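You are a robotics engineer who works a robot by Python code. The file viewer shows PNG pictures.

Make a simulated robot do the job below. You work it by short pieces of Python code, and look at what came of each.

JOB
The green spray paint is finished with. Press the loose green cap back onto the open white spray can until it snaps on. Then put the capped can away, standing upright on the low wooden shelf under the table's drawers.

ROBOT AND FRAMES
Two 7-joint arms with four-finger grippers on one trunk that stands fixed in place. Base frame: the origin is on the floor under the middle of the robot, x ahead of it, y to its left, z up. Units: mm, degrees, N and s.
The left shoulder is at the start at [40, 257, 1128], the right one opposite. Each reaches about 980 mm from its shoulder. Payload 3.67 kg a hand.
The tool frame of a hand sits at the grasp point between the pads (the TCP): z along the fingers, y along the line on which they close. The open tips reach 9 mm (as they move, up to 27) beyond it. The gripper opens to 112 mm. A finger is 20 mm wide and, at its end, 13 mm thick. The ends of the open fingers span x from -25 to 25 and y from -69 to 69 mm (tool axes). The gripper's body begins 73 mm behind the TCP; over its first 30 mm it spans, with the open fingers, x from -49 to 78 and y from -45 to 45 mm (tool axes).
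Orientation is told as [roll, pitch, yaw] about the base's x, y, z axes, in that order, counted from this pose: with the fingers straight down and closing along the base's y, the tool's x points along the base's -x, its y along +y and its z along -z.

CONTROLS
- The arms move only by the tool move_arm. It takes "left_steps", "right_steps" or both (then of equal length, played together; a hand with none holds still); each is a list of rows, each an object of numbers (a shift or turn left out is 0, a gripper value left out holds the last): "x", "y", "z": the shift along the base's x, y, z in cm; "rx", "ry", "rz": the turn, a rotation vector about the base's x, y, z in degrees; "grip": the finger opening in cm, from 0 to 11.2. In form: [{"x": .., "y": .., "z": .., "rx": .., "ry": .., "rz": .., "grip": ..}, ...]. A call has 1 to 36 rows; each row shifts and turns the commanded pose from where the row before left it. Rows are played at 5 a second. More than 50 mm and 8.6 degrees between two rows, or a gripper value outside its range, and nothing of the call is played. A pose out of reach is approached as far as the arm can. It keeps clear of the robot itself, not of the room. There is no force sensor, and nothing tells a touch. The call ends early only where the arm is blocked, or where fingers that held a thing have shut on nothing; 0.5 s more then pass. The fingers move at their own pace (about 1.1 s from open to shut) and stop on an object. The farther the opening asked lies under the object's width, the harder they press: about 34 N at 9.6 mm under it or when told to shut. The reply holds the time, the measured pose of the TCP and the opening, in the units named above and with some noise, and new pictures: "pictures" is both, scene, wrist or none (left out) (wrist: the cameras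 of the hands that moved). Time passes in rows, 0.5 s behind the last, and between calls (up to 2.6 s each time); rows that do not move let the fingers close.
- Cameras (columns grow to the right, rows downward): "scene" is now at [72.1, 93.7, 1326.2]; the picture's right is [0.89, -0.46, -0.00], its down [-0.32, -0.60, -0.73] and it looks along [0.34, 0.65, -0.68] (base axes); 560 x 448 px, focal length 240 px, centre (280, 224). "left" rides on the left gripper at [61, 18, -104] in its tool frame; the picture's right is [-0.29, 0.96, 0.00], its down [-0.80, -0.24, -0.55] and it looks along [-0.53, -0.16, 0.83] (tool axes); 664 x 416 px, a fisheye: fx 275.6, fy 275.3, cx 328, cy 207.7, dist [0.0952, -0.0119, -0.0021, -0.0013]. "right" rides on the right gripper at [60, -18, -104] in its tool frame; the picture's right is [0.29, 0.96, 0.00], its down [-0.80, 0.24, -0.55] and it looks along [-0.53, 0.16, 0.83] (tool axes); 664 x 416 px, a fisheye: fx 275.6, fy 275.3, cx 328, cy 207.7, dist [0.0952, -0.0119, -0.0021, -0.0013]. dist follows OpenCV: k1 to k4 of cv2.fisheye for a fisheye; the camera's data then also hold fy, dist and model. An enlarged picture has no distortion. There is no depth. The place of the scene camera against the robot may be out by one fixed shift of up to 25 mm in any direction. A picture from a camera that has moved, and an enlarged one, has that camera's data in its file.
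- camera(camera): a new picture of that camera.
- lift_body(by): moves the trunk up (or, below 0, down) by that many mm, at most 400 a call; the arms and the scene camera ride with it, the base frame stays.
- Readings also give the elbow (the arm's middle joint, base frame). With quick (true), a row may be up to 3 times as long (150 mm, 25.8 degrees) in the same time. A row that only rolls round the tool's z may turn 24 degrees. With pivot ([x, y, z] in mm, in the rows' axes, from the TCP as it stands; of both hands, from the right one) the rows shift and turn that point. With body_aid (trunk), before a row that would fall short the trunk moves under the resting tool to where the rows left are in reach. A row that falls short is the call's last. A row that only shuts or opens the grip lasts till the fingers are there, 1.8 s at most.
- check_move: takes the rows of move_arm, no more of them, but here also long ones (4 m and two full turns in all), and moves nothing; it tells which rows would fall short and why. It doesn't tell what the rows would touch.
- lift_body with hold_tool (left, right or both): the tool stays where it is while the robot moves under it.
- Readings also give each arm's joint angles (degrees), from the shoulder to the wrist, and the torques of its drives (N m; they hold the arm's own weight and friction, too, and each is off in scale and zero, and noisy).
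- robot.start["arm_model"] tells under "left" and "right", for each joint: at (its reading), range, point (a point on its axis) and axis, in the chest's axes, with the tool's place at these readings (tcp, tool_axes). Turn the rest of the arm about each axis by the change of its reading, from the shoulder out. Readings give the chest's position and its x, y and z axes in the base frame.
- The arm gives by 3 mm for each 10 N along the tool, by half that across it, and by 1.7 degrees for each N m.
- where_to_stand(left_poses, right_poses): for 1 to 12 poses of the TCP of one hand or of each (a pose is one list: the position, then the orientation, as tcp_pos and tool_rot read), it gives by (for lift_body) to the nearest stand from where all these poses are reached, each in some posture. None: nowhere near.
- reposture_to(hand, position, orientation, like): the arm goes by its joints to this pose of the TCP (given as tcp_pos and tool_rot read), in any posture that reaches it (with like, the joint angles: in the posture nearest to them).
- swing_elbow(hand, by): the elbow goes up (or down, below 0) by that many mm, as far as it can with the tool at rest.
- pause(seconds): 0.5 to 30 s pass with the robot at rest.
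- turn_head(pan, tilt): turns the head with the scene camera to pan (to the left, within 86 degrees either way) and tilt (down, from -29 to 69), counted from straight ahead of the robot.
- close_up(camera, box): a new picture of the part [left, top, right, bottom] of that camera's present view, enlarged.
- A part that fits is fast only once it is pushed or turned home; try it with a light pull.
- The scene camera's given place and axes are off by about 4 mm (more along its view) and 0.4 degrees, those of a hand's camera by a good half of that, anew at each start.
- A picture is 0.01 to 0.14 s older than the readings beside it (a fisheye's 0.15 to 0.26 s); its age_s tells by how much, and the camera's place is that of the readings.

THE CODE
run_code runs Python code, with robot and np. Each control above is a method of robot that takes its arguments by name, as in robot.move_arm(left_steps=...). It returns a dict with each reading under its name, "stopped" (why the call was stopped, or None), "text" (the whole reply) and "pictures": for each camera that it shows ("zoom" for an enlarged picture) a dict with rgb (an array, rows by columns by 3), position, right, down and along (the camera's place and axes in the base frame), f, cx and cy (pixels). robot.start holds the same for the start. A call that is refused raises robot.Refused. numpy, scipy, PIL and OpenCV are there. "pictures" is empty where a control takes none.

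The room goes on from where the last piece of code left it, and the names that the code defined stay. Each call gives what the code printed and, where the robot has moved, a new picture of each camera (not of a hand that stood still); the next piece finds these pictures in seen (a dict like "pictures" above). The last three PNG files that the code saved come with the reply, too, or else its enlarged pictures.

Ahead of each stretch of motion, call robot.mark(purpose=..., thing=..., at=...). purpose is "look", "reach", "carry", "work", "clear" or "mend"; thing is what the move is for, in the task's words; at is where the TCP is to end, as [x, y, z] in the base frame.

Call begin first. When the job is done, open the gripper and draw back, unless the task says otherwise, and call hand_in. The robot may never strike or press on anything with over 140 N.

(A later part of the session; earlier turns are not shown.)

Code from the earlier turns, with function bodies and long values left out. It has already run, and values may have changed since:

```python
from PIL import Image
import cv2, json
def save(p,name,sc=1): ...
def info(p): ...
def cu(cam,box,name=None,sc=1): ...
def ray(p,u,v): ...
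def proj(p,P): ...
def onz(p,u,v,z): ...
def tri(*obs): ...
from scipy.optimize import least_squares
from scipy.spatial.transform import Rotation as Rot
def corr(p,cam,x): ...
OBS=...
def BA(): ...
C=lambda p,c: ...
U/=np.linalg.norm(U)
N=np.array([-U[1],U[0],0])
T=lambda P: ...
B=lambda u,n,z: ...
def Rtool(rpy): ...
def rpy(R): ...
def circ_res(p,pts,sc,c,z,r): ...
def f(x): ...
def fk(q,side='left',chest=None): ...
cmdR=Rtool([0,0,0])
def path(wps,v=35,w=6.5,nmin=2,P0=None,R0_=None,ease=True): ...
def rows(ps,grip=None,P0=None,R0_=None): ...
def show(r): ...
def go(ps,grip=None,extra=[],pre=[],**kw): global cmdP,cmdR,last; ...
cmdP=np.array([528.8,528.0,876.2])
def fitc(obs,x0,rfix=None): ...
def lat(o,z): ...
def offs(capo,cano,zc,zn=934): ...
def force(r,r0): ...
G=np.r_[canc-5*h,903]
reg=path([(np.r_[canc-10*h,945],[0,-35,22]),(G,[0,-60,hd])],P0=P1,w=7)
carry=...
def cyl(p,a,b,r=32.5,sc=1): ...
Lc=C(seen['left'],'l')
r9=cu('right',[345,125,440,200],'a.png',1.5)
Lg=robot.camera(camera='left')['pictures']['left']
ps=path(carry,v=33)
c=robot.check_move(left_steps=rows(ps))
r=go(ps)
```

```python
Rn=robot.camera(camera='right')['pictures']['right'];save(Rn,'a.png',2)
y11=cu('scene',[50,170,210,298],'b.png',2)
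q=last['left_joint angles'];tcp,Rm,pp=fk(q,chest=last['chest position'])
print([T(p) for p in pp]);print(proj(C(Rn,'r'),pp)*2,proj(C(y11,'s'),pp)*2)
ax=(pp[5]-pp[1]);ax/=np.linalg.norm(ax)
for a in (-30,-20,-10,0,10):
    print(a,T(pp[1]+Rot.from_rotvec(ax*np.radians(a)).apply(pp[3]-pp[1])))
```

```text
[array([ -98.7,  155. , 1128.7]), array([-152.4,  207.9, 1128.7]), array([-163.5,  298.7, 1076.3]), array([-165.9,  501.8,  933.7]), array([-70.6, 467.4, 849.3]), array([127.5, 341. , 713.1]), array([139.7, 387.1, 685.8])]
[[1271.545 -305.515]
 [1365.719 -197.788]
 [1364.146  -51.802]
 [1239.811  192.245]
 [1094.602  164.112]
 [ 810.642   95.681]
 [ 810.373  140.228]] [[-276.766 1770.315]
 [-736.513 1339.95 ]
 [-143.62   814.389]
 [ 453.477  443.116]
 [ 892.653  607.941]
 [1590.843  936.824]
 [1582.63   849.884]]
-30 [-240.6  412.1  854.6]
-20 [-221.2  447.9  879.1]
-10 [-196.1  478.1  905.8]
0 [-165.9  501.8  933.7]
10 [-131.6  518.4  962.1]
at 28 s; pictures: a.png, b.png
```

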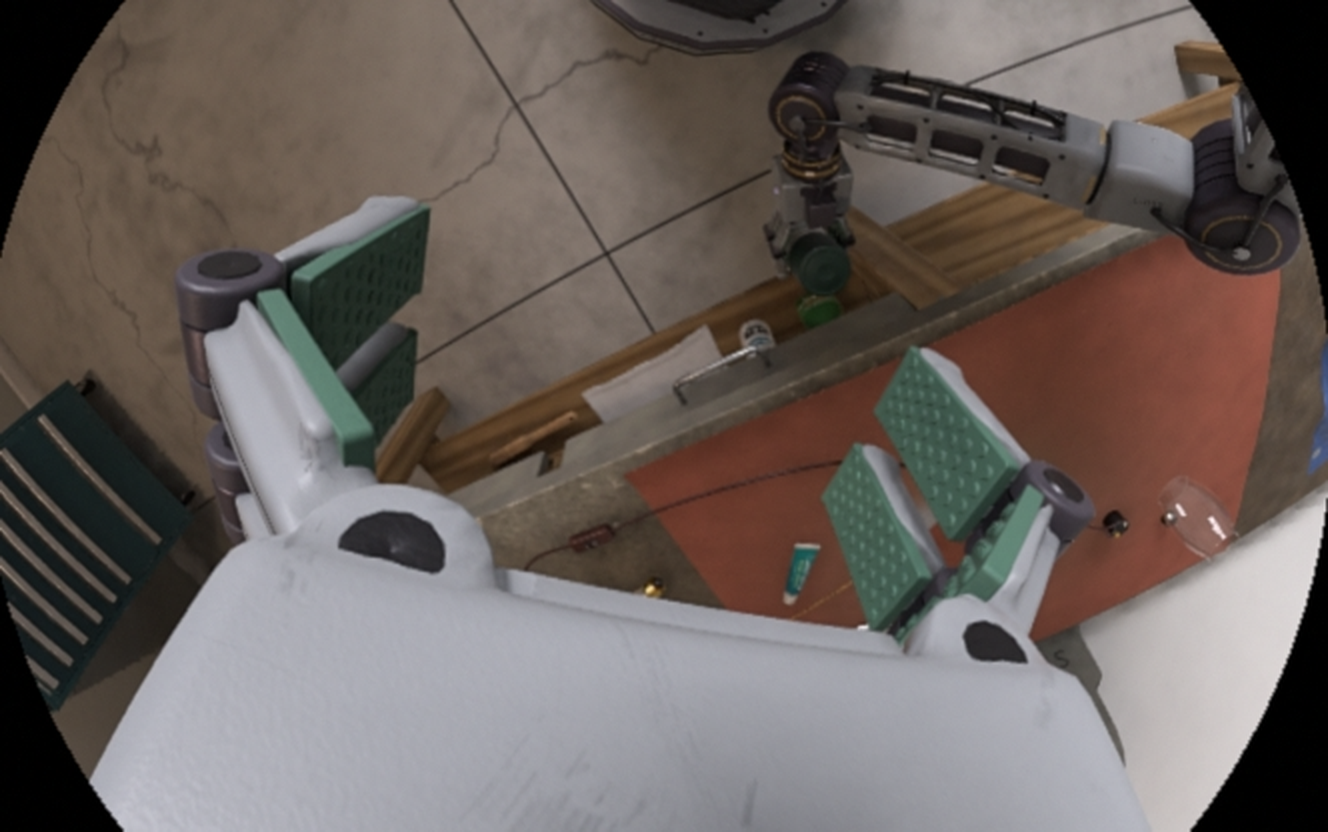

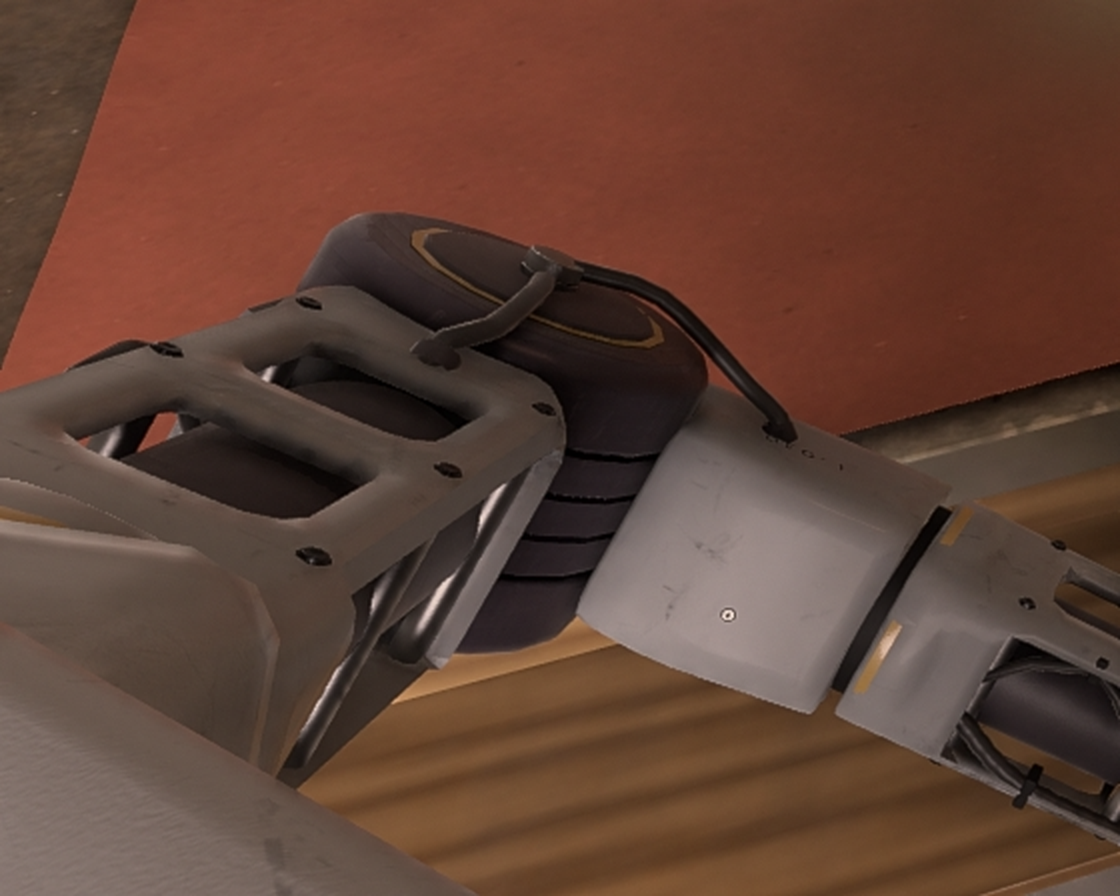

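```python
La=robot.camera(camera='left')['pictures']['left']
la=cu('left',[90,20,230,160],'c.png',1.5)
robot.mark(purpose='carry',thing='capped spray can',at=[500,248,360])
r=robot.swing_elbow(hand='left',by=-50);show(r);e=T(np.array(r['left_elbow']));print(e)
assert e[1]<470
r=robot.lift_body(by=-238);show(r);print(r['text']);last=r
cmdP=cmdP+[0,0,-238]
y12=cu('scene',[205,150,385,294],'b.png',2)
```

```text
{'stopped': None, 't': 29.4, 'left_tcp_pos': [501.0, 246.9, 599.5], 'left_tool_rot': [-0.5, -60.0, 30.6], 'left_opening': 66.1, 'left_joint angles': [27.6, 43.6, -81.1, 103.3, -23.4, -85.0, 112.5], 'left_joint torques': [17.35, 4.83, 8.78, 7.76, -2.19, -0.94, -0.02], 'left_elbow': [171.7, 475.9, 883.1], 'chest position': [4.7, 0.5, 1127.3]}
[-218.3  456.4  883.1]
{'stopped': None, 't': 32.9, 'left_tcp_pos': [501.6, 247.2, 362.5], 'left_tool_rot': [-0.5, -60.0, 30.6], 'left_opening': 66.1, 'left_joint angles': [27.1, 43.5, -80.4, 103.1, -23.7, -84.7, 112.2], 'left_joint torques': [16.62, 4.4, 8.83, 7.51, -2.26, -0.79, -0.03], 'left_elbow': [171.4, 473.9, 647.7], 'chest position': [3.3, -0.2, 889.6]}
t: 32.9
left_tcp_pos: [501.6, 247.2, 362.5]
left_tool_rot: [-0.5, -60.0, 30.6]
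left_opening: 66.1
left_joint angles: [27.1, 43.5, -80.4, 103.1, -23.7, -84.7, 112.2]
left_joint torques: [16.62, 4.4, 8.83, 7.51, -2.26, -0.79, -0.03]
left_elbow: [171.4, 473.9, 647.7]
right_tcp_pos: [429.5, 20.9, 947.4]
right_tool_rot: [-0.1, 0.2, -0.1]
right_opening: 111.9
right_joint angles: [110.0, 19.2, -72.3, 96.3, -67.2, 110.8, -95.8]
right_joint torques: [22.18, 2.23, 11.27, -3.7, -0.11, -0.02, -0.07]
right_elbow: [358.2, -341.7, 1016.5]
trunk travel left (down, up): [-10.0, 504.0]
chest position: [3.3, -0.2, 889.6]
chest axes: [[1.0, 0.0, -0.0042], [0.0, 1.0, -0.001], [0.0042, 0.001, 1.0]]
head pan, tilt: [25.1, 47.9]
at 33 s; pictures: scene, right, left, c.png, b.png
```

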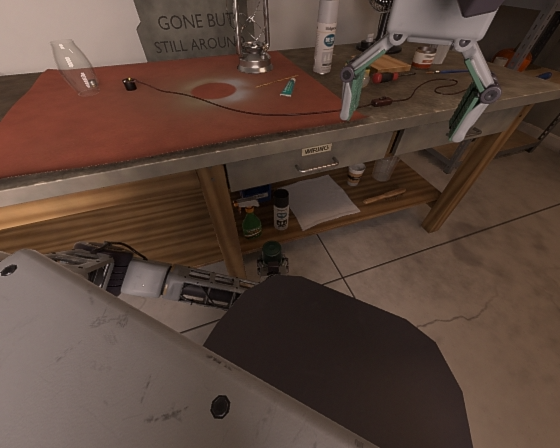

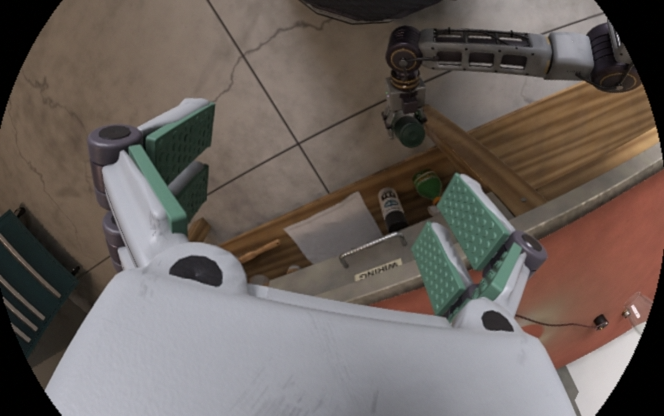

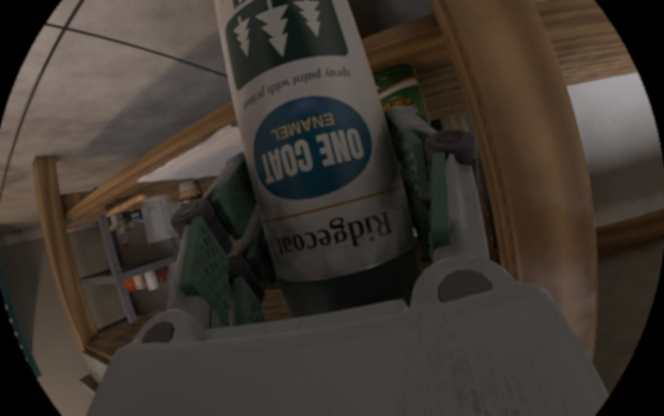

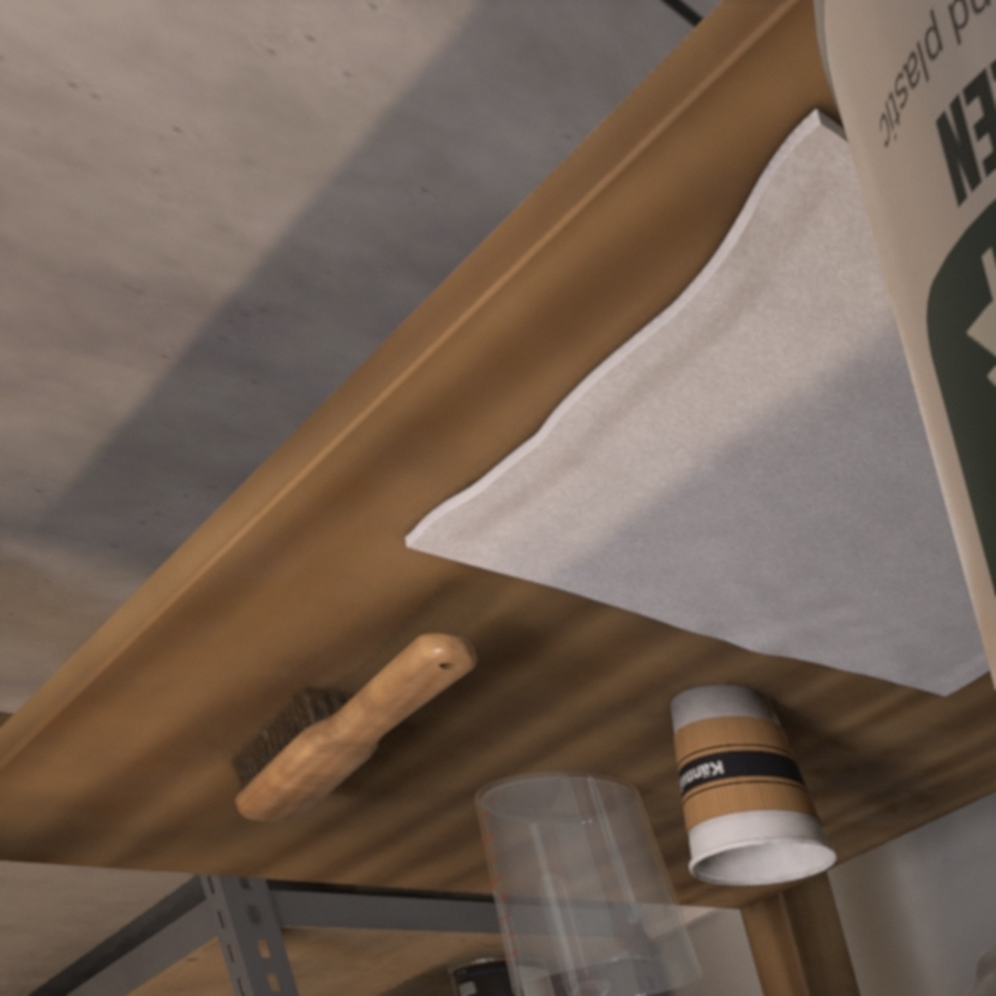

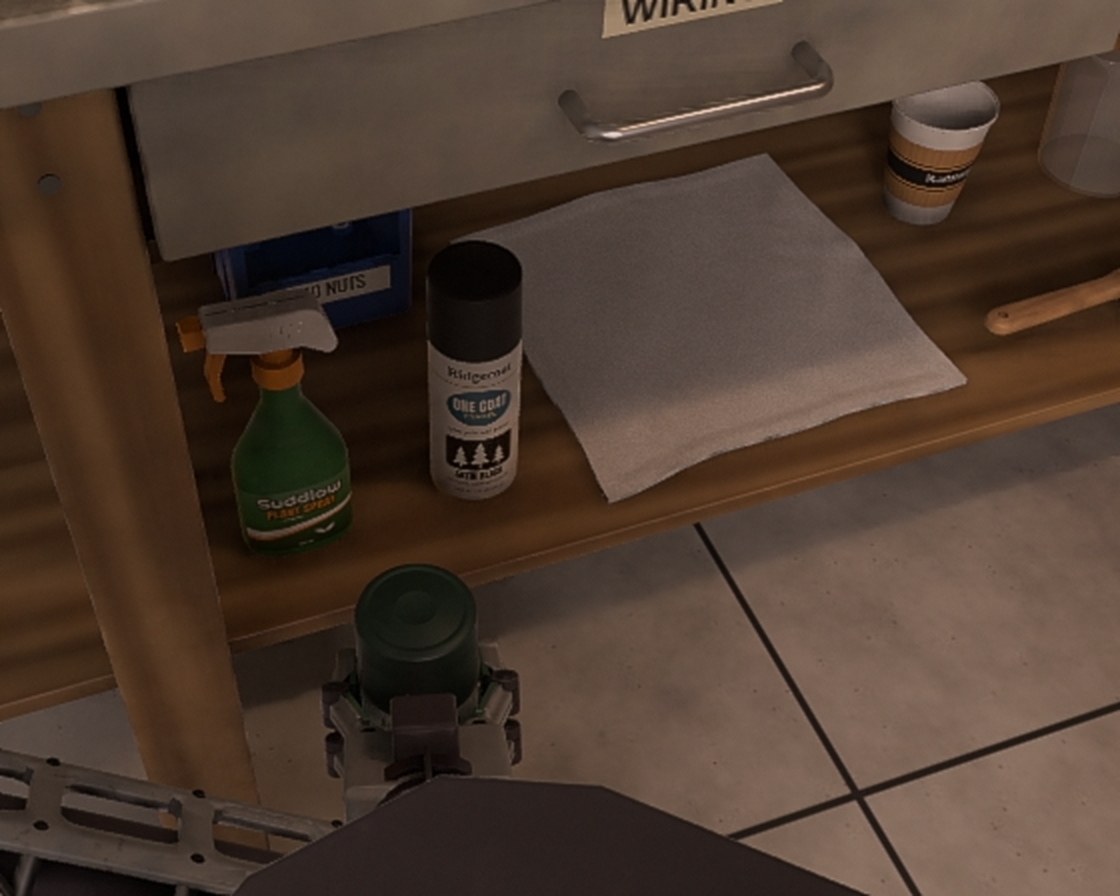

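```python
def saveb(p,name,sc,g=0.6):
    q=dict(p);q['rgb']=(255*(np.asarray(p['rgb'])/255.)**g);save(q,name,sc)
r13=cu('right',[335,100,465,235]);saveb(r13,'a.png',2)
l13=cu('left',[345,5,465,125]);saveb(l13,'b.png',1.5)
y13=cu('scene',[220,180,335,272]);saveb(y13,'c.png',2)
l14=cu('left',[120,85,250,215])
```

```text
at 33 s; pictures: a.png, b.png, c.png
```

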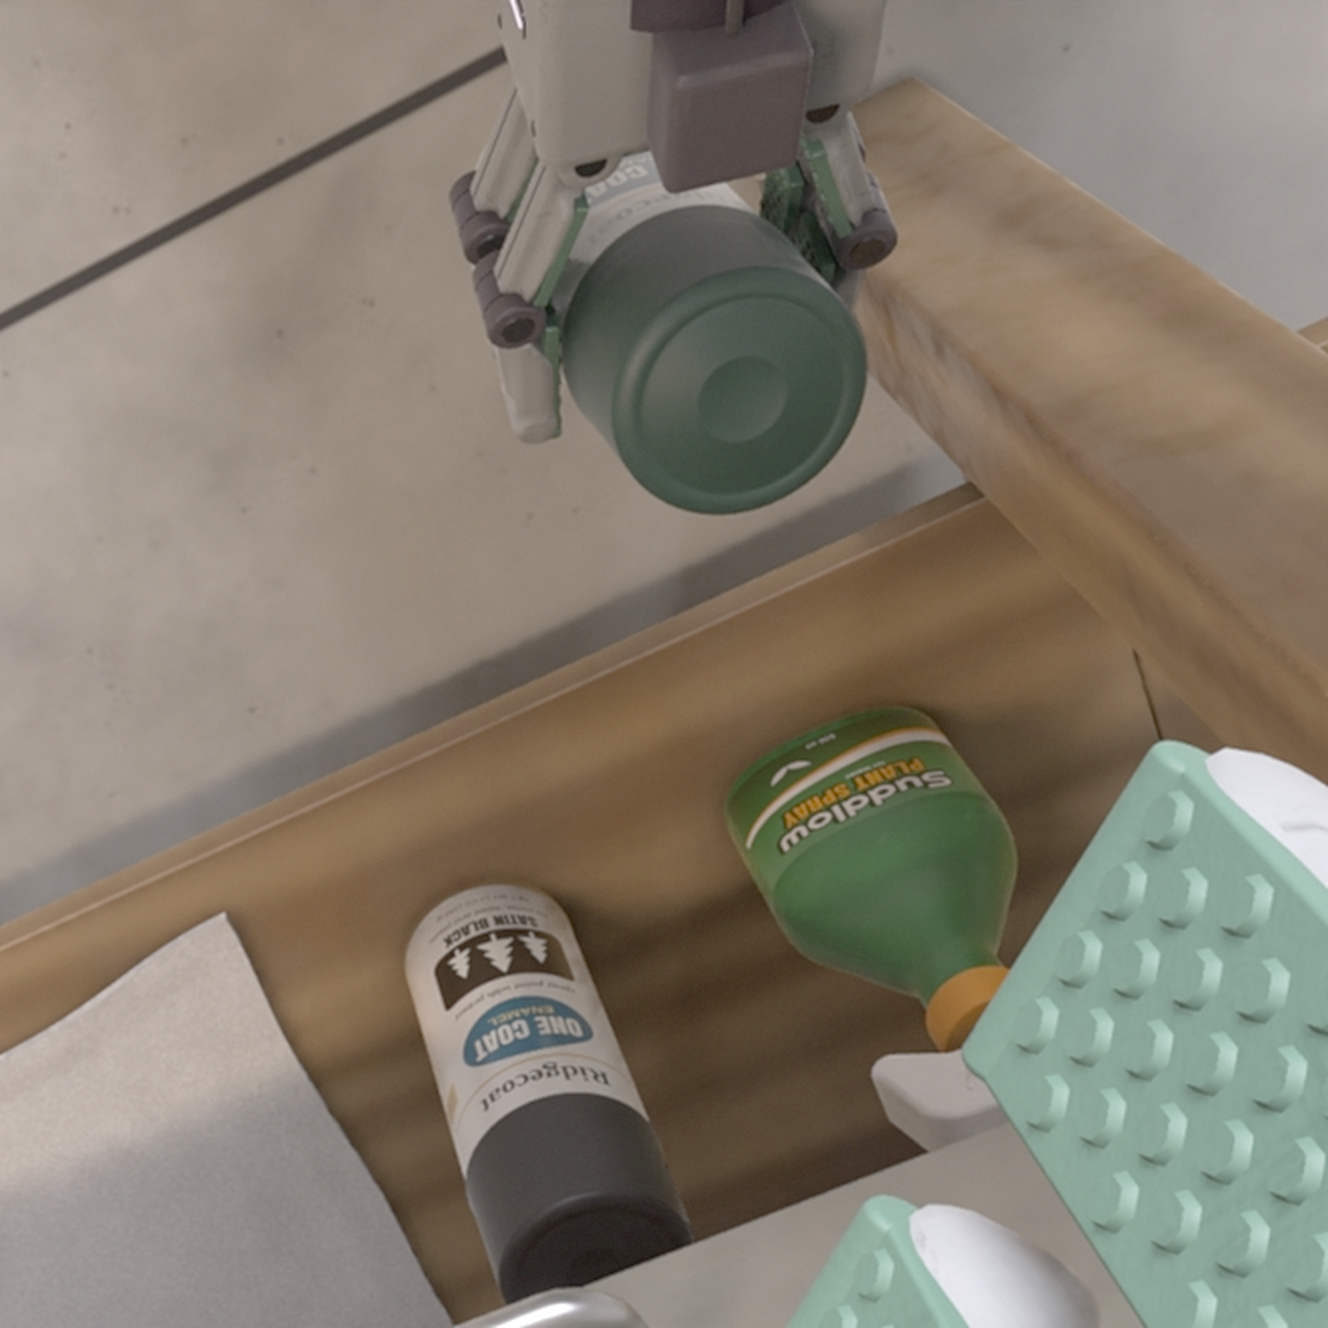

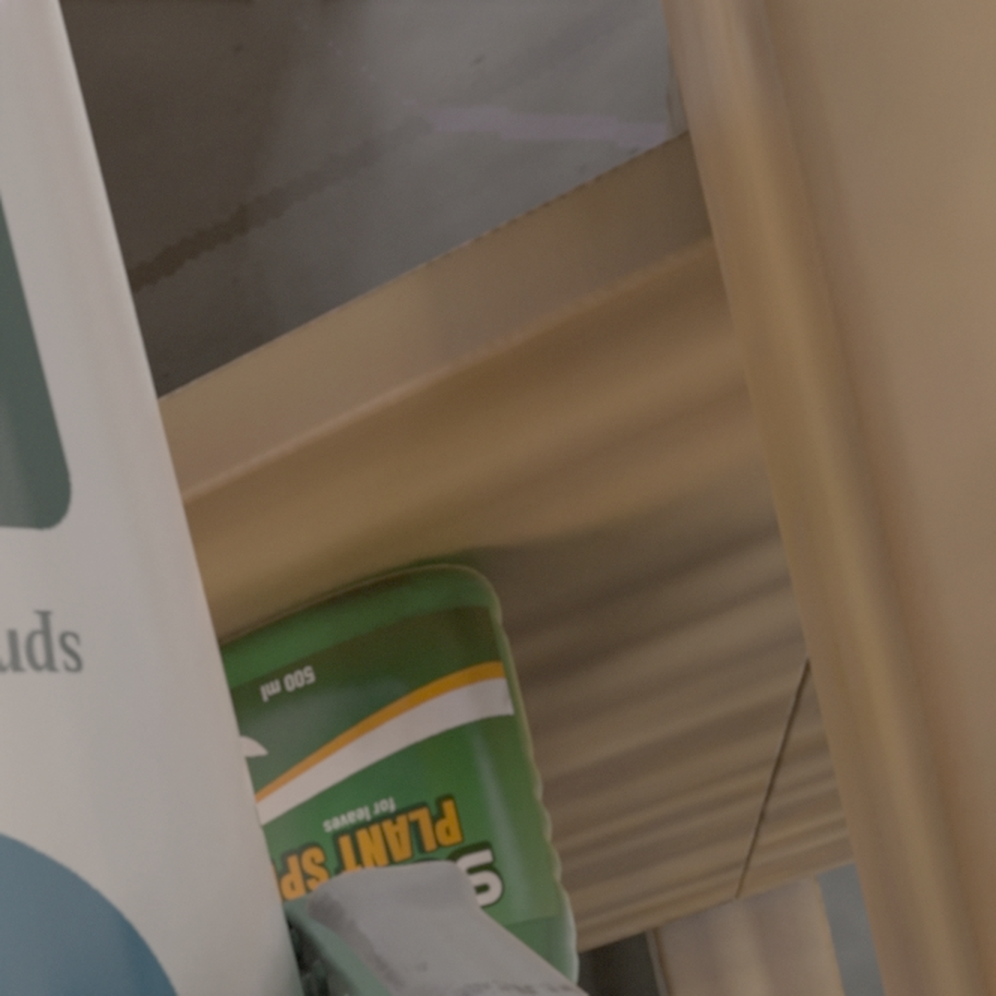

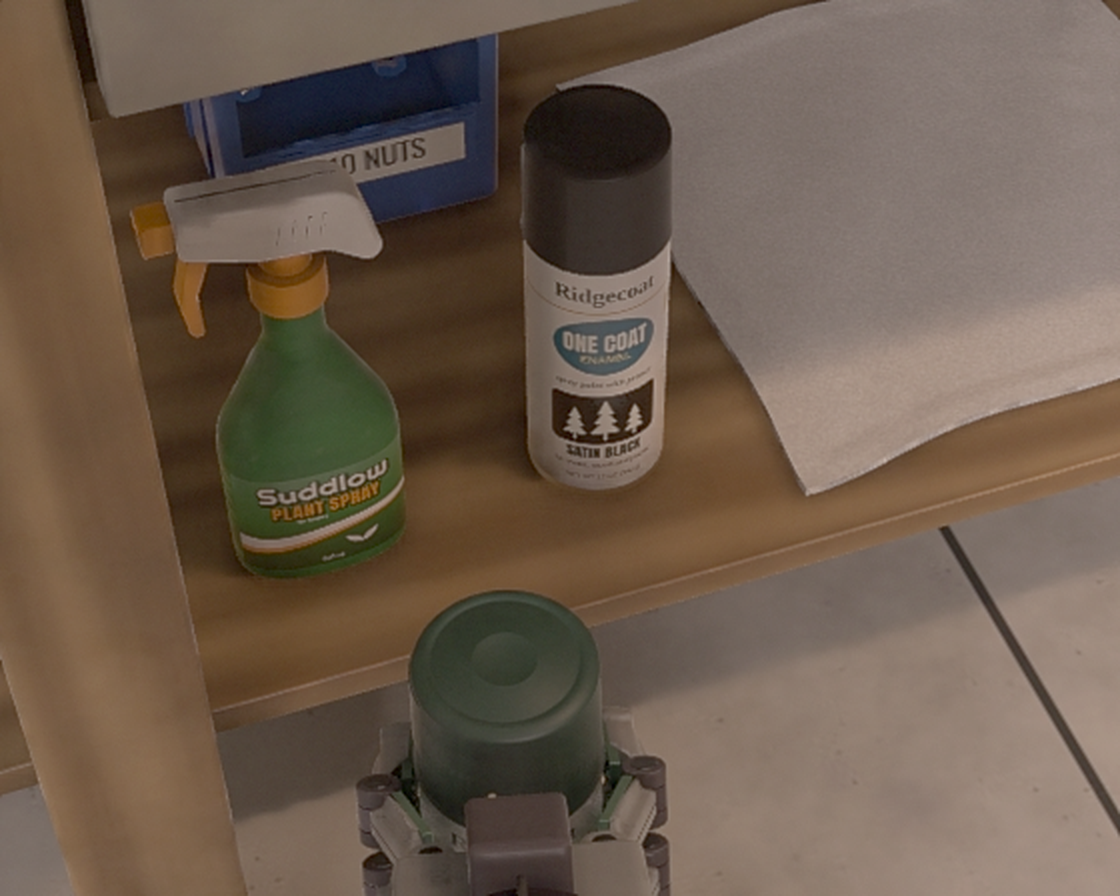

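```python
OBS['c1']+=[('l',la,820/1.5,122/1.5),('r',r13,226/2,914/2),('s',y13,807/2,491/2)]
OBS['c2']+=[('l',la,407/1.5,546/1.5),('s',y12,966/2,381/2)]
OBS['brush']+=[('l',la,443/1.5,665/1.5),('s',y12,1004/2,315/2)]
OBS['floor']+=[('s',y12,858/2,795/2)]
OBS['ml']=[('l',l13,288/1.5,683/1.5),('r',r13,821/2,742/2),('s',y13,334/2,557/2),('r',r9,611/1.5,355/1.5)]
OBS['mycap']=[('r',r13,742/2,399/2),('s',y13,504/2,660/2)]
OBS['btree']=[('r',r13,504/2,975/2),('s',y13,605/2,400/2)]
OBS['head']=[('r',r13,873/2,1066/2),('s',y13,381/2,252/2)]
X,PT=BA()
for n in PT:print(n,T(PT[n]))
R13,L13,Y13=C(r13,'r'),C(l13,'l'),C(y13,'s')
for zs in (208,212,216,220):
    print(zs,[T(onz(L13,190/1.5,500/1.5,zs)),T(onz(L13,710/1.5,243/1.5,zs)),T(onz(R13,0,951/2,zs)),T(onz(R13,983/2,497/2,zs)),T(onz(Y13,213/2,712/2,zs)),T(onz(Y13,1120/2,459/2,zs))])
print('tcp',T(np.array(last['left_tcp_pos'])))
```

```text
8.246963186011971 [-7.161 -7.826 -6.91   0.395  1.625 -2.612 -0.161 -0.042 -0.153 -0.693
  0.11   0.611  0.01  -0.098 -0.064  1.061  0.781 -1.004 -0.03  -0.077
 -0.145]
cap [529.3 528.7 835.8] [1.5 1.9 2.1]
noz [396.9 725.  976.8] [1.7 3.4 3.6]
tree [382.4 697.3 842.9] [1.7 2.3 2.9]
yel [407.7 694.6 893.9] [1.6 2.3 2.8]
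c1 [798.3 242.6 220.9] [3.3 2.2 4.1]
c2 [1039.8   29.4  221. ] [4.2 2.4 4.2]
brush [1084.2   19.   257.8] [4.3 2.4 4. ]
mat [777.2  88.2 789.4] [5.2 2.1 5.5]
floor [776.7   1.9   0. ] [2.9 2.4 1. ]
bulb [955.3 186.7 785.8] [8.  2.8 6. ]
hL [645.9 236.8 673.8] [3.1 2.5 5. ]
hR [732.5 152.1 672.2] [4.2 2.3 5.6]
drawerBL [508.8 375.2 632.8] [2.3 2.9 4.7]
ml [659.3 421.7 234. ] [2.1 2.5 1.8]
mycap [504.  250.3 446.3] [2.3 2.7 5.5]
btree [760.3 331.3 282.6] [5.4 3.9 8.3]
head [695.3 404.5 403.8] [4.3 4.2 6.6]
cap [ -4.8 748.  835.8]
noz [-237.6  791.6  976.8]
tree [-228.   761.9  842.9]
yel [-208.4  778.   893.9]
c1 [387.7 738.8 220.9]
c2 [709.1 761.  221. ]
brush [747.8 785.4 257.8]
mat [482.9 615.3 789.4]
floor [544.  554.3   0. ]
bulb [537.8 811.3 785.8]
hL [284.9 626.2 673.8]
hR [406.  628.4 672.2]
drawerBL [ 90.1 625.7 632.8]
ml [162.6 765.6 234. ]
mycap [175.7 534.6 446.3]
btree [297.9 773.9 282.6]
head [200.2 779.1 403.8]
208 [array([168.7, 732.9, 208. ]), array([ 80.4, 730. , 208. ]), array([476.6, 718.8, 208. ]), array([ 80.2, 713.8, 208. ]), array([ 91.2, 718.4, 208. ]), array([546.8, 717.7, 208. ])]
212 [array([167.6, 724.7, 212. ]), array([ 81.6, 721.8, 212. ]), array([475.5, 716.7, 212. ]), array([ 81. , 711.7, 212. ]), array([ 91. , 715.5, 212. ]), array([544.5, 714.8, 212. ])]
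216 [array([166.5, 716.4, 216. ]), array([ 82.8, 713.6, 216. ]), array([474.5, 714.5, 216. ]), array([ 81.8, 709.5, 216. ]), array([ 90.8, 712.6, 216. ]), array([542.2, 711.9, 216. ])]
220 [array([165.4, 708.1, 220. ]), array([ 84. , 705.4, 220. ]), array([473.4, 712.4, 220. ]), array([ 82.7, 707.4, 220. ]), array([ 90.6, 709.7, 220. ]), array([539.9, 709.1, 220. ])]
tcp [176.2 530.7 362.5]
at 33 s; pictures: none, as the robot has not moved
```

```python
zs=218.3
def f(x):
    return circ_res(R13,[(470,1170),(495,1123),(540,1099),(590,1093),(640,1113)],2,x[:2],zs+148.5,x[2])+circ_res(Y13,[(526,240),(550,266),(598,276),(645,266),(669,243)],2,x[:2],zs+148.5,x[2])+circ_res(R13,[(405,955),(430,910),(490,884),(545,893)],2,x[:2],zs+2,x[2])+circ_res(Y13,[(532,462),(560,485),(598,491),(635,483),(660,462)],2,x[:2],zs+2,x[2])
r_=least_squares(f,[780,350,32.5]);print(r_.x,np.abs(r_.fun).max());bc=T(np.r_[r_.x[:2],0])[:2];print('black',bc)
bot=np.array([T(onz(R13,u/2,v/2,zs+4)) for u,v in [(725,800),(735,778),(760,758),(810,728),(860,709),(915,707)]]+[T(onz(Y13,u/2,v/2,zs+4)) for u,v in [(406,525),(395,546),(360,564),(300,577),(250,573)]]);print(bot)
for n in (750,755,760,765):
  for u in (232,236,240,244):
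    c=np.array([u,n]);out=[]
    for hd in (30,27):
        a=np.radians(44.6-hd);fw=np.array([np.sin(a),np.cos(a)]);rt=np.array([fw[1],-fw[0]])
        out.append(min(np.linalg.norm(c+fw*28+rt*y-bc) for y in range(33,54))-33)
    print(u,n,(np.linalg.norm(c-bc)-65.5).round(1),(np.linalg.norm(bot[:,:2]-c,axis=1).min()-32.5).round(1),np.round(out,1))
```

```text
[785.503 348.075  33.574] 1.9939214362145208
black [303.7 803.7]
[[200.3 779.  222.3]
 [194.1 771.8 222.3]
 [183.2 768.1 222.3]
 [163.1 764.8 222.3]
 [144.5 765.8 222.3]
 [126.3 774.4 222.3]
 [201.1 782.3 222.3]
 [192.6 771.8 222.3]
 [174.2 766.8 222.3]
 [146.  768.6 222.3]
 [124.7 778.6 222.3]]
232 750 24.1 10.5 [ 9.1 11.9]
236 750 20.9 13.5 [ 8.  10.7]
240 750 17.8 16.7 [7.  9.5]
244 750 14.8 19.9 [6.  8.2]
232 755 21.2 7.3 [4.4 7.1]
236 755 17.9 10.5 [3.2 5.9]
240 755 14.7 13.9 [2.2 4.7]
244 755 11.5 17.4 [1.2 3.5]
232 760 18.5 4.5 [-0.2  2.4]
236 760 15.1 7.9 [-1.6  1.1]
240 760 11.7 11.5 [-2.7 -0.1]
244 760 8.5 15.2 [-3.7 -1.3]
232 765 16.0 2.2 [-4.7 -2.2]
236 765 12.5 5.8 [-6.3 -3.6]
240 765 9.0 9.6 [-7.5 -4.9]
244 765 5.6 13.4 [-8.5 -6.1]
at 33 s; pictures: none, as the robot has not moved
```

```python
def onn(p,u,v,n):
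    o,d=ray(p,u,v);return T(o+d*(n-o@N)/(d@N))
print('neck',T(tri((R13,985/2,1020/2),(Y13,288/2,284/2))[0]))
print([onn(Y13,u/2,v/2,789) for u,v in [(406,520),(402,460),(399,412),(385,378),(355,350),(330,326),(262,330),(238,375),(218,420),(222,475),(236,550)]])
print([onn(R13,u/2,v/2,792) for u,v in [(727,815),(770,900),(795,945),(830,968),(910,992),(1018,860),(1000,810),(1005,920)]])
from scipy.spatial import cKDTree
prof=np.array([[3,40,23],[8,42,24.5],[90,42,24.5],[102,41,24],[115,35,21.5],[130,25,18],[148,14.5,14.5],[185,17,17]])
bcn=np.array([163,789.5])
th=np.linspace(0,2*np.pi,160);BP=[]
for hh in np.arange(3,185,2.):
    a_,b_=np.interp(hh,prof[:,0],prof[:,1]),np.interp(hh,prof[:,0],prof[:,2]);e=2/np.interp(hh,[100,148],[2.9,2])
    BP.append(np.c_[bcn[0]+a_*np.sign(np.cos(th))*np.abs(np.cos(th))**e,bcn[1]+b_*np.sign(np.sin(th))*np.abs(np.sin(th))**e,np.full(160,zs+hh)])
M=np.array([U,N,[0,0,1]])
def overlay(p,curves,name,sc=2):
    im=cv2.resize((255*(np.asarray(p['rgb'])/255.)**.6).astype(np.uint8),None,fx=sc,fy=sc,interpolation=cv2.INTER_CUBIC)
    for c in curves: cv2.polylines(im,[(proj(p,c@M)*sc).round().astype(np.int32)],False,(255,255,0),1)
    Image.fromarray(im).save(name)
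ring=lambda c,z,r=32.7:np.c_[c[0]+r*np.cos(th),c[1]+r*np.sin(th),np.full(160,z)]
cv_=BP[::8]+[ring(bc,zs+k) for k in (0,148.5,200)]
overlay(R13,cv_,'a.png');overlay(Y13,cv_,'b.png');overlay(L13,cv_[:-3],'c.png',1.5)
```

```text
neck [162.1 792.3 385.8]
[array([202.8, 789. , 217.6]), array([203.4, 789. , 260.9]), array([204. , 789. , 293.7]), array([199., 789., 318.]), array([187. , 789. , 340.1]), array([177.3, 789. , 358.4]), array([148.2, 789. , 365.8]), array([135.2, 789. , 342.6]), array([123.4, 789. , 318. ]), array([121. , 789. , 282.1]), array([121.3, 789. , 228.5])]
[array([200.9, 792. , 211.9]), array([202.1, 792. , 276.6]), array([202. , 792. , 308.5]), array([195.5, 792. , 328.9]), array([177.2, 792. , 358.3]), array([124.8, 792. , 312. ]), array([119.7, 792. , 279.9]), array([139.5, 792. , 341. ])]
at 33 s; pictures: a.png, b.png, c.png
```

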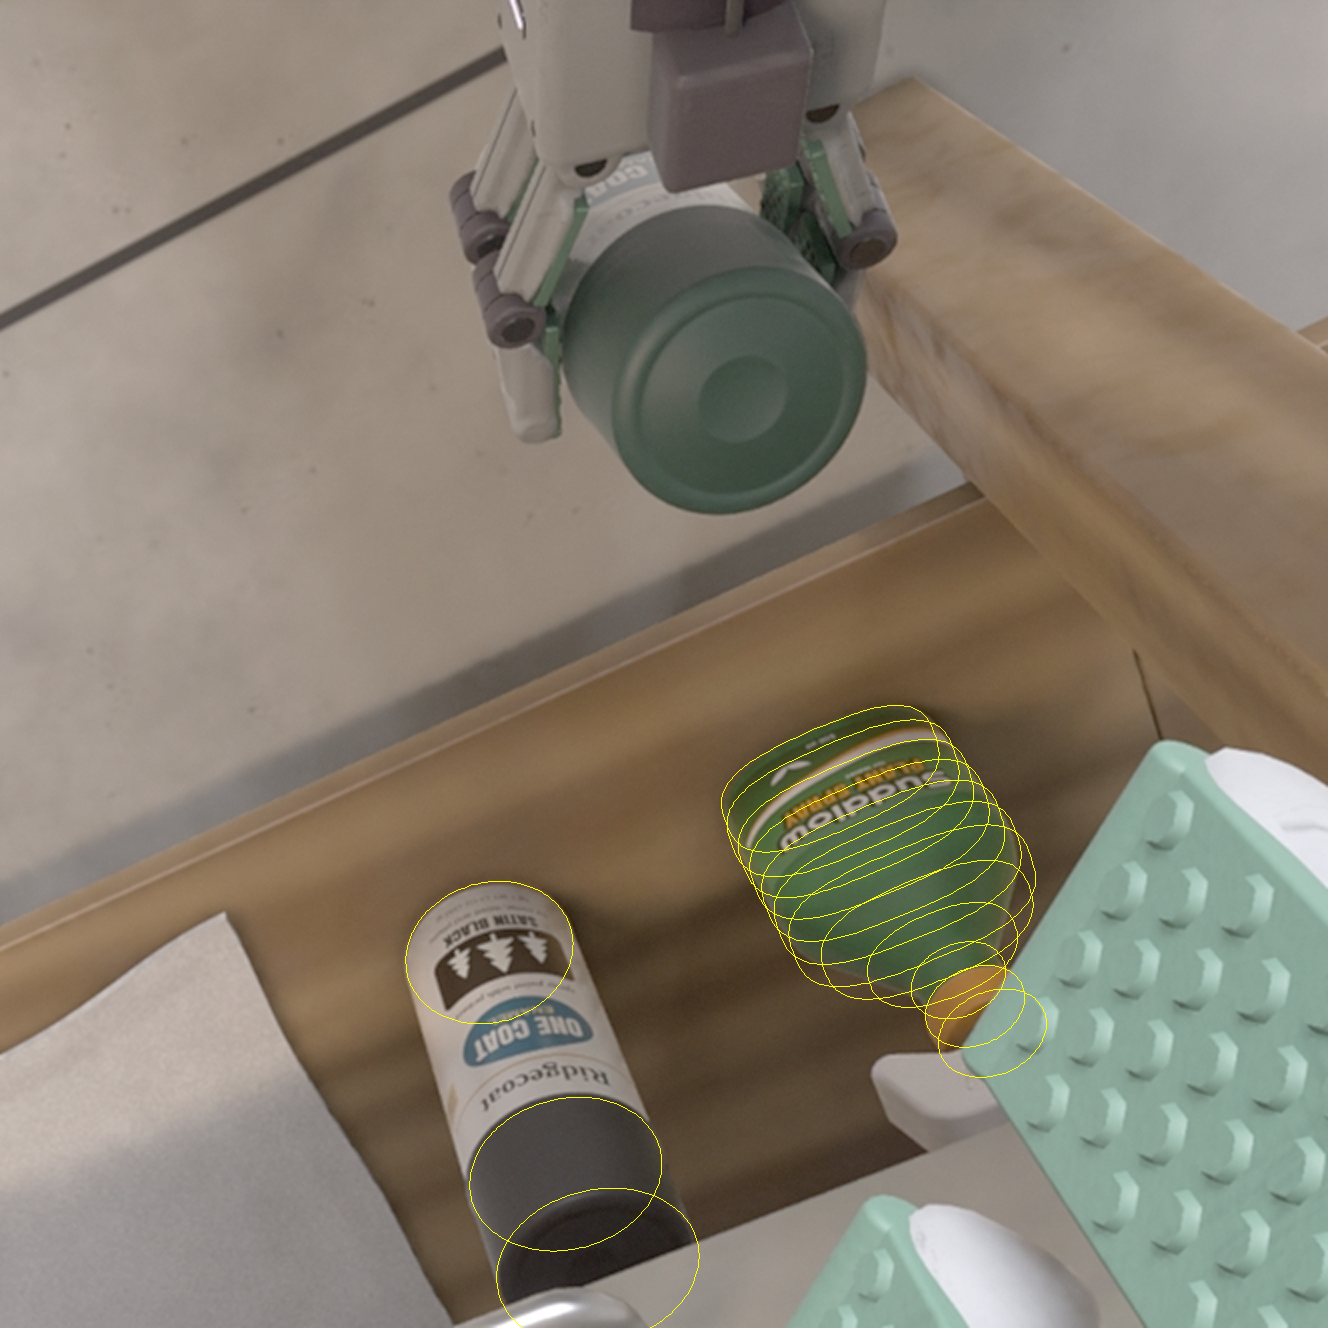

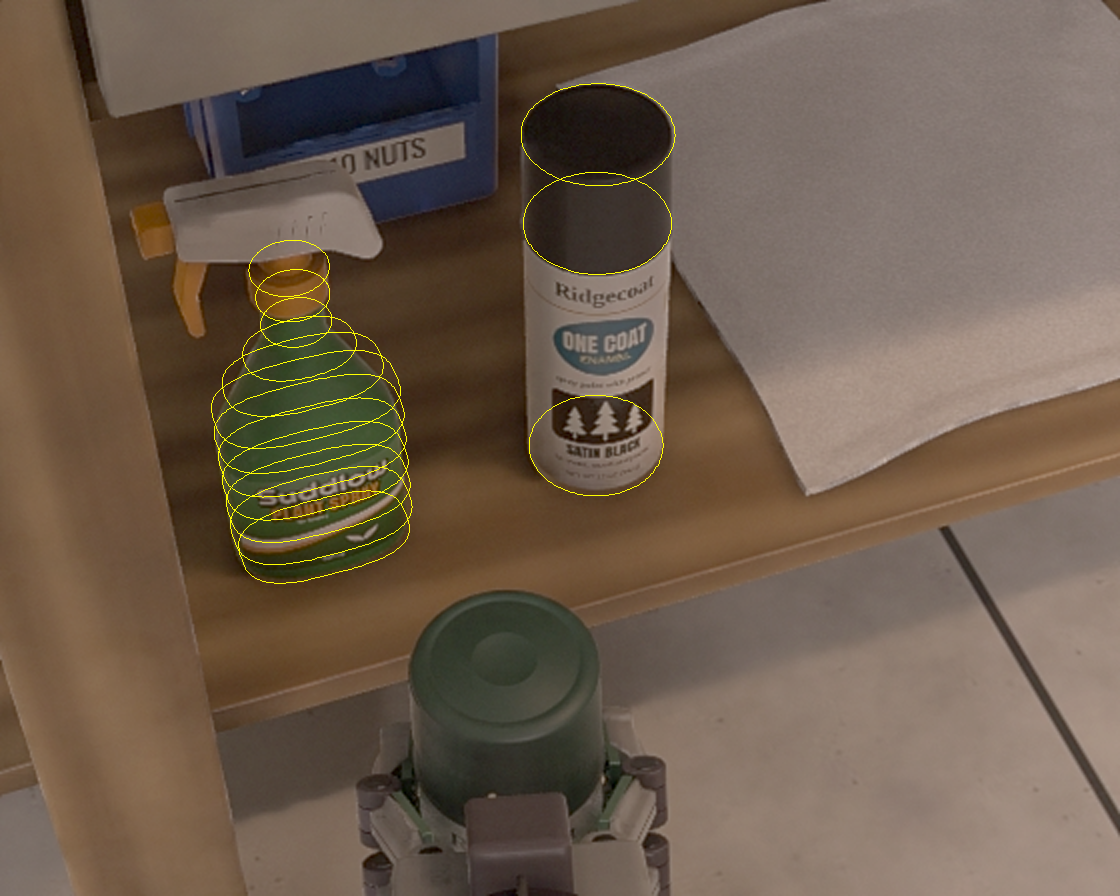

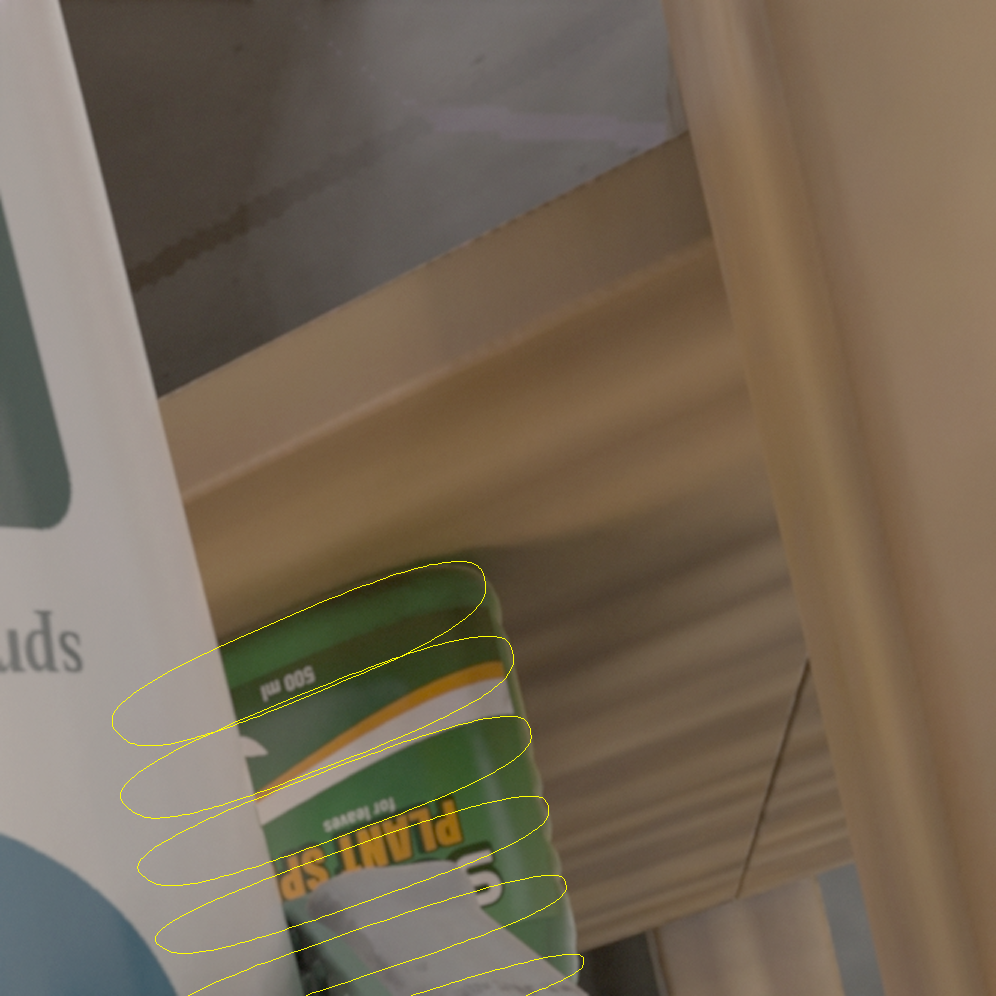

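```python
tp=np.array(last['left_tcp_pos']);Rm=Rtool(last['left_tool_rot'])
for nm,a_,b_ in [('tip out',(517,433),(632,709)),('tip in',(558,436),(606,707)),('knuckleR',(517,327),(647,767)),('knuckleL',(870,250),(378,784))]:
    P,e=tri((R13,a_[0]/2,a_[1]/2),(Y13,b_[0]/2,b_[1]/2));print(nm,(P-tp)@Rm,e,T(P))
print('cap',(PT['mycap']-tp)@Rm)
prof=np.array([[3,40,23],[8,41.5,24],[82,41.5,24],[95,39.5,23.5],[108,34,21.5],[128,23,18],[148,14.5,14.5],[185,17,17]])
bcn=np.array([162,790]);BP=[]
for hh in np.arange(3,185,1.):
    a_,b_=np.interp(hh,prof[:,0],prof[:,1]),np.interp(hh,prof[:,0],prof[:,2]);e=2/np.interp(hh,[90,148],[2.8,2])
    BP.append(np.c_[bcn[0]+a_*np.sign(np.cos(th))*np.abs(np.cos(th))**e,bcn[1]+b_*np.sign(np.sin(th))*np.abs(np.sin(th))**e,np.full(160,zs+hh)])
kd=cKDTree(np.vstack(BP))
def fing(op):
    return np.array([[x,s*(op/2+y),z] for x in (-25,-20,-15,-10,-5,5,10,15,20,25) for s in (-1,1) for y in (0,4,9,13) for z in (21,15,8,0,-10,-20)])
def clear(u,n,hd,op=73):
    Rm=Rtool([0,-60,hd]);h=np.array([np.cos(np.radians(hd)),np.sin(np.radians(hd)),0])
    tcp=B(u,n,zs+120)-4*h;F=(fing(op)@Rm.T+tcp)@M.T
    return np.array([kd.query(F)[0].min(),np.linalg.norm(F[:,:2]-bc,axis=1).min()-32.7,np.linalg.norm(BP[20][:,:2]-[u,n],axis=1).min()-32.5,np.linalg.norm(bc-[u,n])-65.4])
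for n in (745,748,751,754,757):
    best=sorted([(-clear(u,n,hd).min(),u,hd) for u in range(228,256,2) for hd in range(18,46,2)])[:4]
    print(n,[(u,hd,clear(u,n,hd).round(1).tolist()) for _,u,hd in best])
```

```text
tip out [-28.883 -44.612  12.195] [1.1, 1.1] [225.5 543.8 381.6]
tip in [-30.213 -34.519  14.5  ] [0.1, 0.1] [216.4 548.9 381.6]
knuckleR [-27.132 -45.117 -29.507] [0.2, 0.2] [216.7 507.9 400.9]
knuckleL [-27.471  46.719 -28.087] [0.4, 0.4] [128.1 532.2 400.1]
cap [-74.378   1.094 -38.758]
745 [(252, 26, [13.1, 13.2, 28.0, 12.8]), (252, 24, [12.8, 14.6, 28.0, 12.8]), (252, 22, [12.5, 16.0, 28.0, 12.8]), (250, 28, [12.2, 12.2, 26.3, 14.2])]
748 [(252, 22, [10.7, 13.0, 26.4, 10.6]), (252, 24, [11.0, 11.6, 26.4, 10.6]), (252, 20, [10.4, 14.5, 26.4, 10.6]), (252, 26, [11.3, 10.2, 26.4, 10.6])]
751 [(252, 18, [8.7, 13.0, 25.0, 8.4]), (252, 20, [8.7, 11.6, 25.0, 8.4]), (252, 22, [8.9, 10.1, 25.0, 8.4]), (252, 24, [9.3, 8.7, 25.0, 8.4])]
754 [(252, 18, [7.5, 10.1, 23.6, 6.3]), (252, 20, [7.4, 8.6, 23.6, 6.3]), (252, 22, [7.4, 7.1, 23.6, 6.3]), (250, 24, [5.9, 6.2, 21.8, 7.8])]
757 [(250, 18, [4.7, 7.5, 20.5, 5.8]), (250, 20, [4.4, 6.1, 20.5, 5.8]), (250, 22, [4.3, 4.7, 20.5, 5.8]), (252, 18, [6.4, 7.1, 22.3, 4.3])]
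at 33 s; pictures: none, as the robot has not moved
```

```python
hd=22;h3=np.array([np.cos(np.radians(hd)),np.sin(np.radians(hd)),0])
F_=B(250.5,752,zs+120)-4*h3;print(F_)
mid=F_-50*h3+[0,0,14]
ps=path([(mid-85*h3+[0,0,4],[0,-60,24]),(mid,[0,-60,hd])],v=25)
print(robot.check_move(left_steps=rows(ps+[(F_+[0,0,10],ps[-1][1]),(F_-[0,0,6],ps[-1][1])]))['text'])
for p,Rm in ps:
    w=T(p-221*Rm[:,2]);print(T(p),w,np.linalg.norm(T(p)[:2]-[83,638]).round())
```

```text
[707.637 348.131 338.3  ]
every row is in reach
[176.2 537.5 361.5] [125.9 352.9 472. ] 137.0
[178.8 552.5 360.5] [124.7 368.9 471. ] 128.0
[183.4 574.8 359.2] [124.2 392.8 469.7] 119.0
[188.9 596.8 357.8] [125.5 416.2 468.3] 114.0
[195.3 618.4 356.6] [128.6 439.  467.1] 114.0
[202.7 639.6 355.4] [133.6 461.1 465.9] 120.0
[210.8 660.7 354.3] [139.7 483.  464.8] 130.0
[219.9 681.6 353.3] [147.1 504.5 463.8] 144.0
[226.3 695.3 352.6] [153.  518.6 463.1] 154.0
[229.7 702.1 352.3] [156.2 525.4 462.8] 160.0
at 33 s; pictures: scene
```

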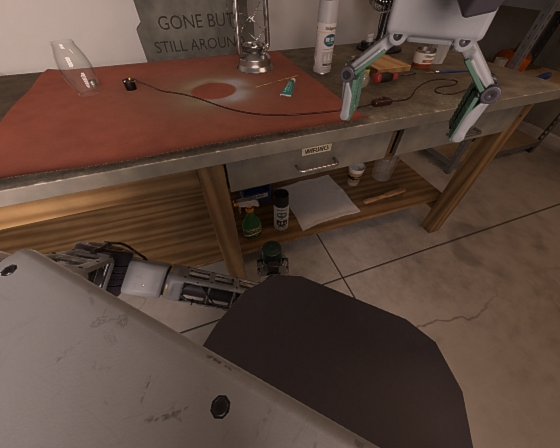

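```python
robot.mark(purpose='carry',thing='capped spray can',at=[708,348,338])
r=go(ps);print('elbow',T(np.array(r['left_elbow'])),'tcp',T(np.array(r['left_tcp_pos'])))
r15=cu('right',[345,130,455,240]);saveb(r15,'a.png',2)
y15=cu('scene',[220,180,335,272]);saveb(y15,'c.png',2)
l15=cu('left',[190,10,470,330]);saveb(l15,'b.png',1.5)
```

```text
{'stopped': None, 't': 35.3, 'left_tcp_pos': [663.4, 328.8, 351.7], 'left_tool_rot': [-0.2, -59.6, 22.2], 'left_opening': 66.1, 'left_joint angles': [37.8, 42.9, -77.5, 81.4, -16.8, -56.3, 106.0], 'left_joint torques': [23.3, 6.95, 11.25, 5.39, -2.0, -0.69, -0.02], 'left_elbow': [215.7, 473.8, 672.9], 'chest position': [3.7, 1.0, 888.3]}
cmd [661.278 329.401 352.3  ] [ -0. -60.  22.]
elbow [-185.9  486.3  672.9] tcp [231.7 703.2 351.7]
at 35 s; pictures: scene, left, a.png, c.png, b.png
```

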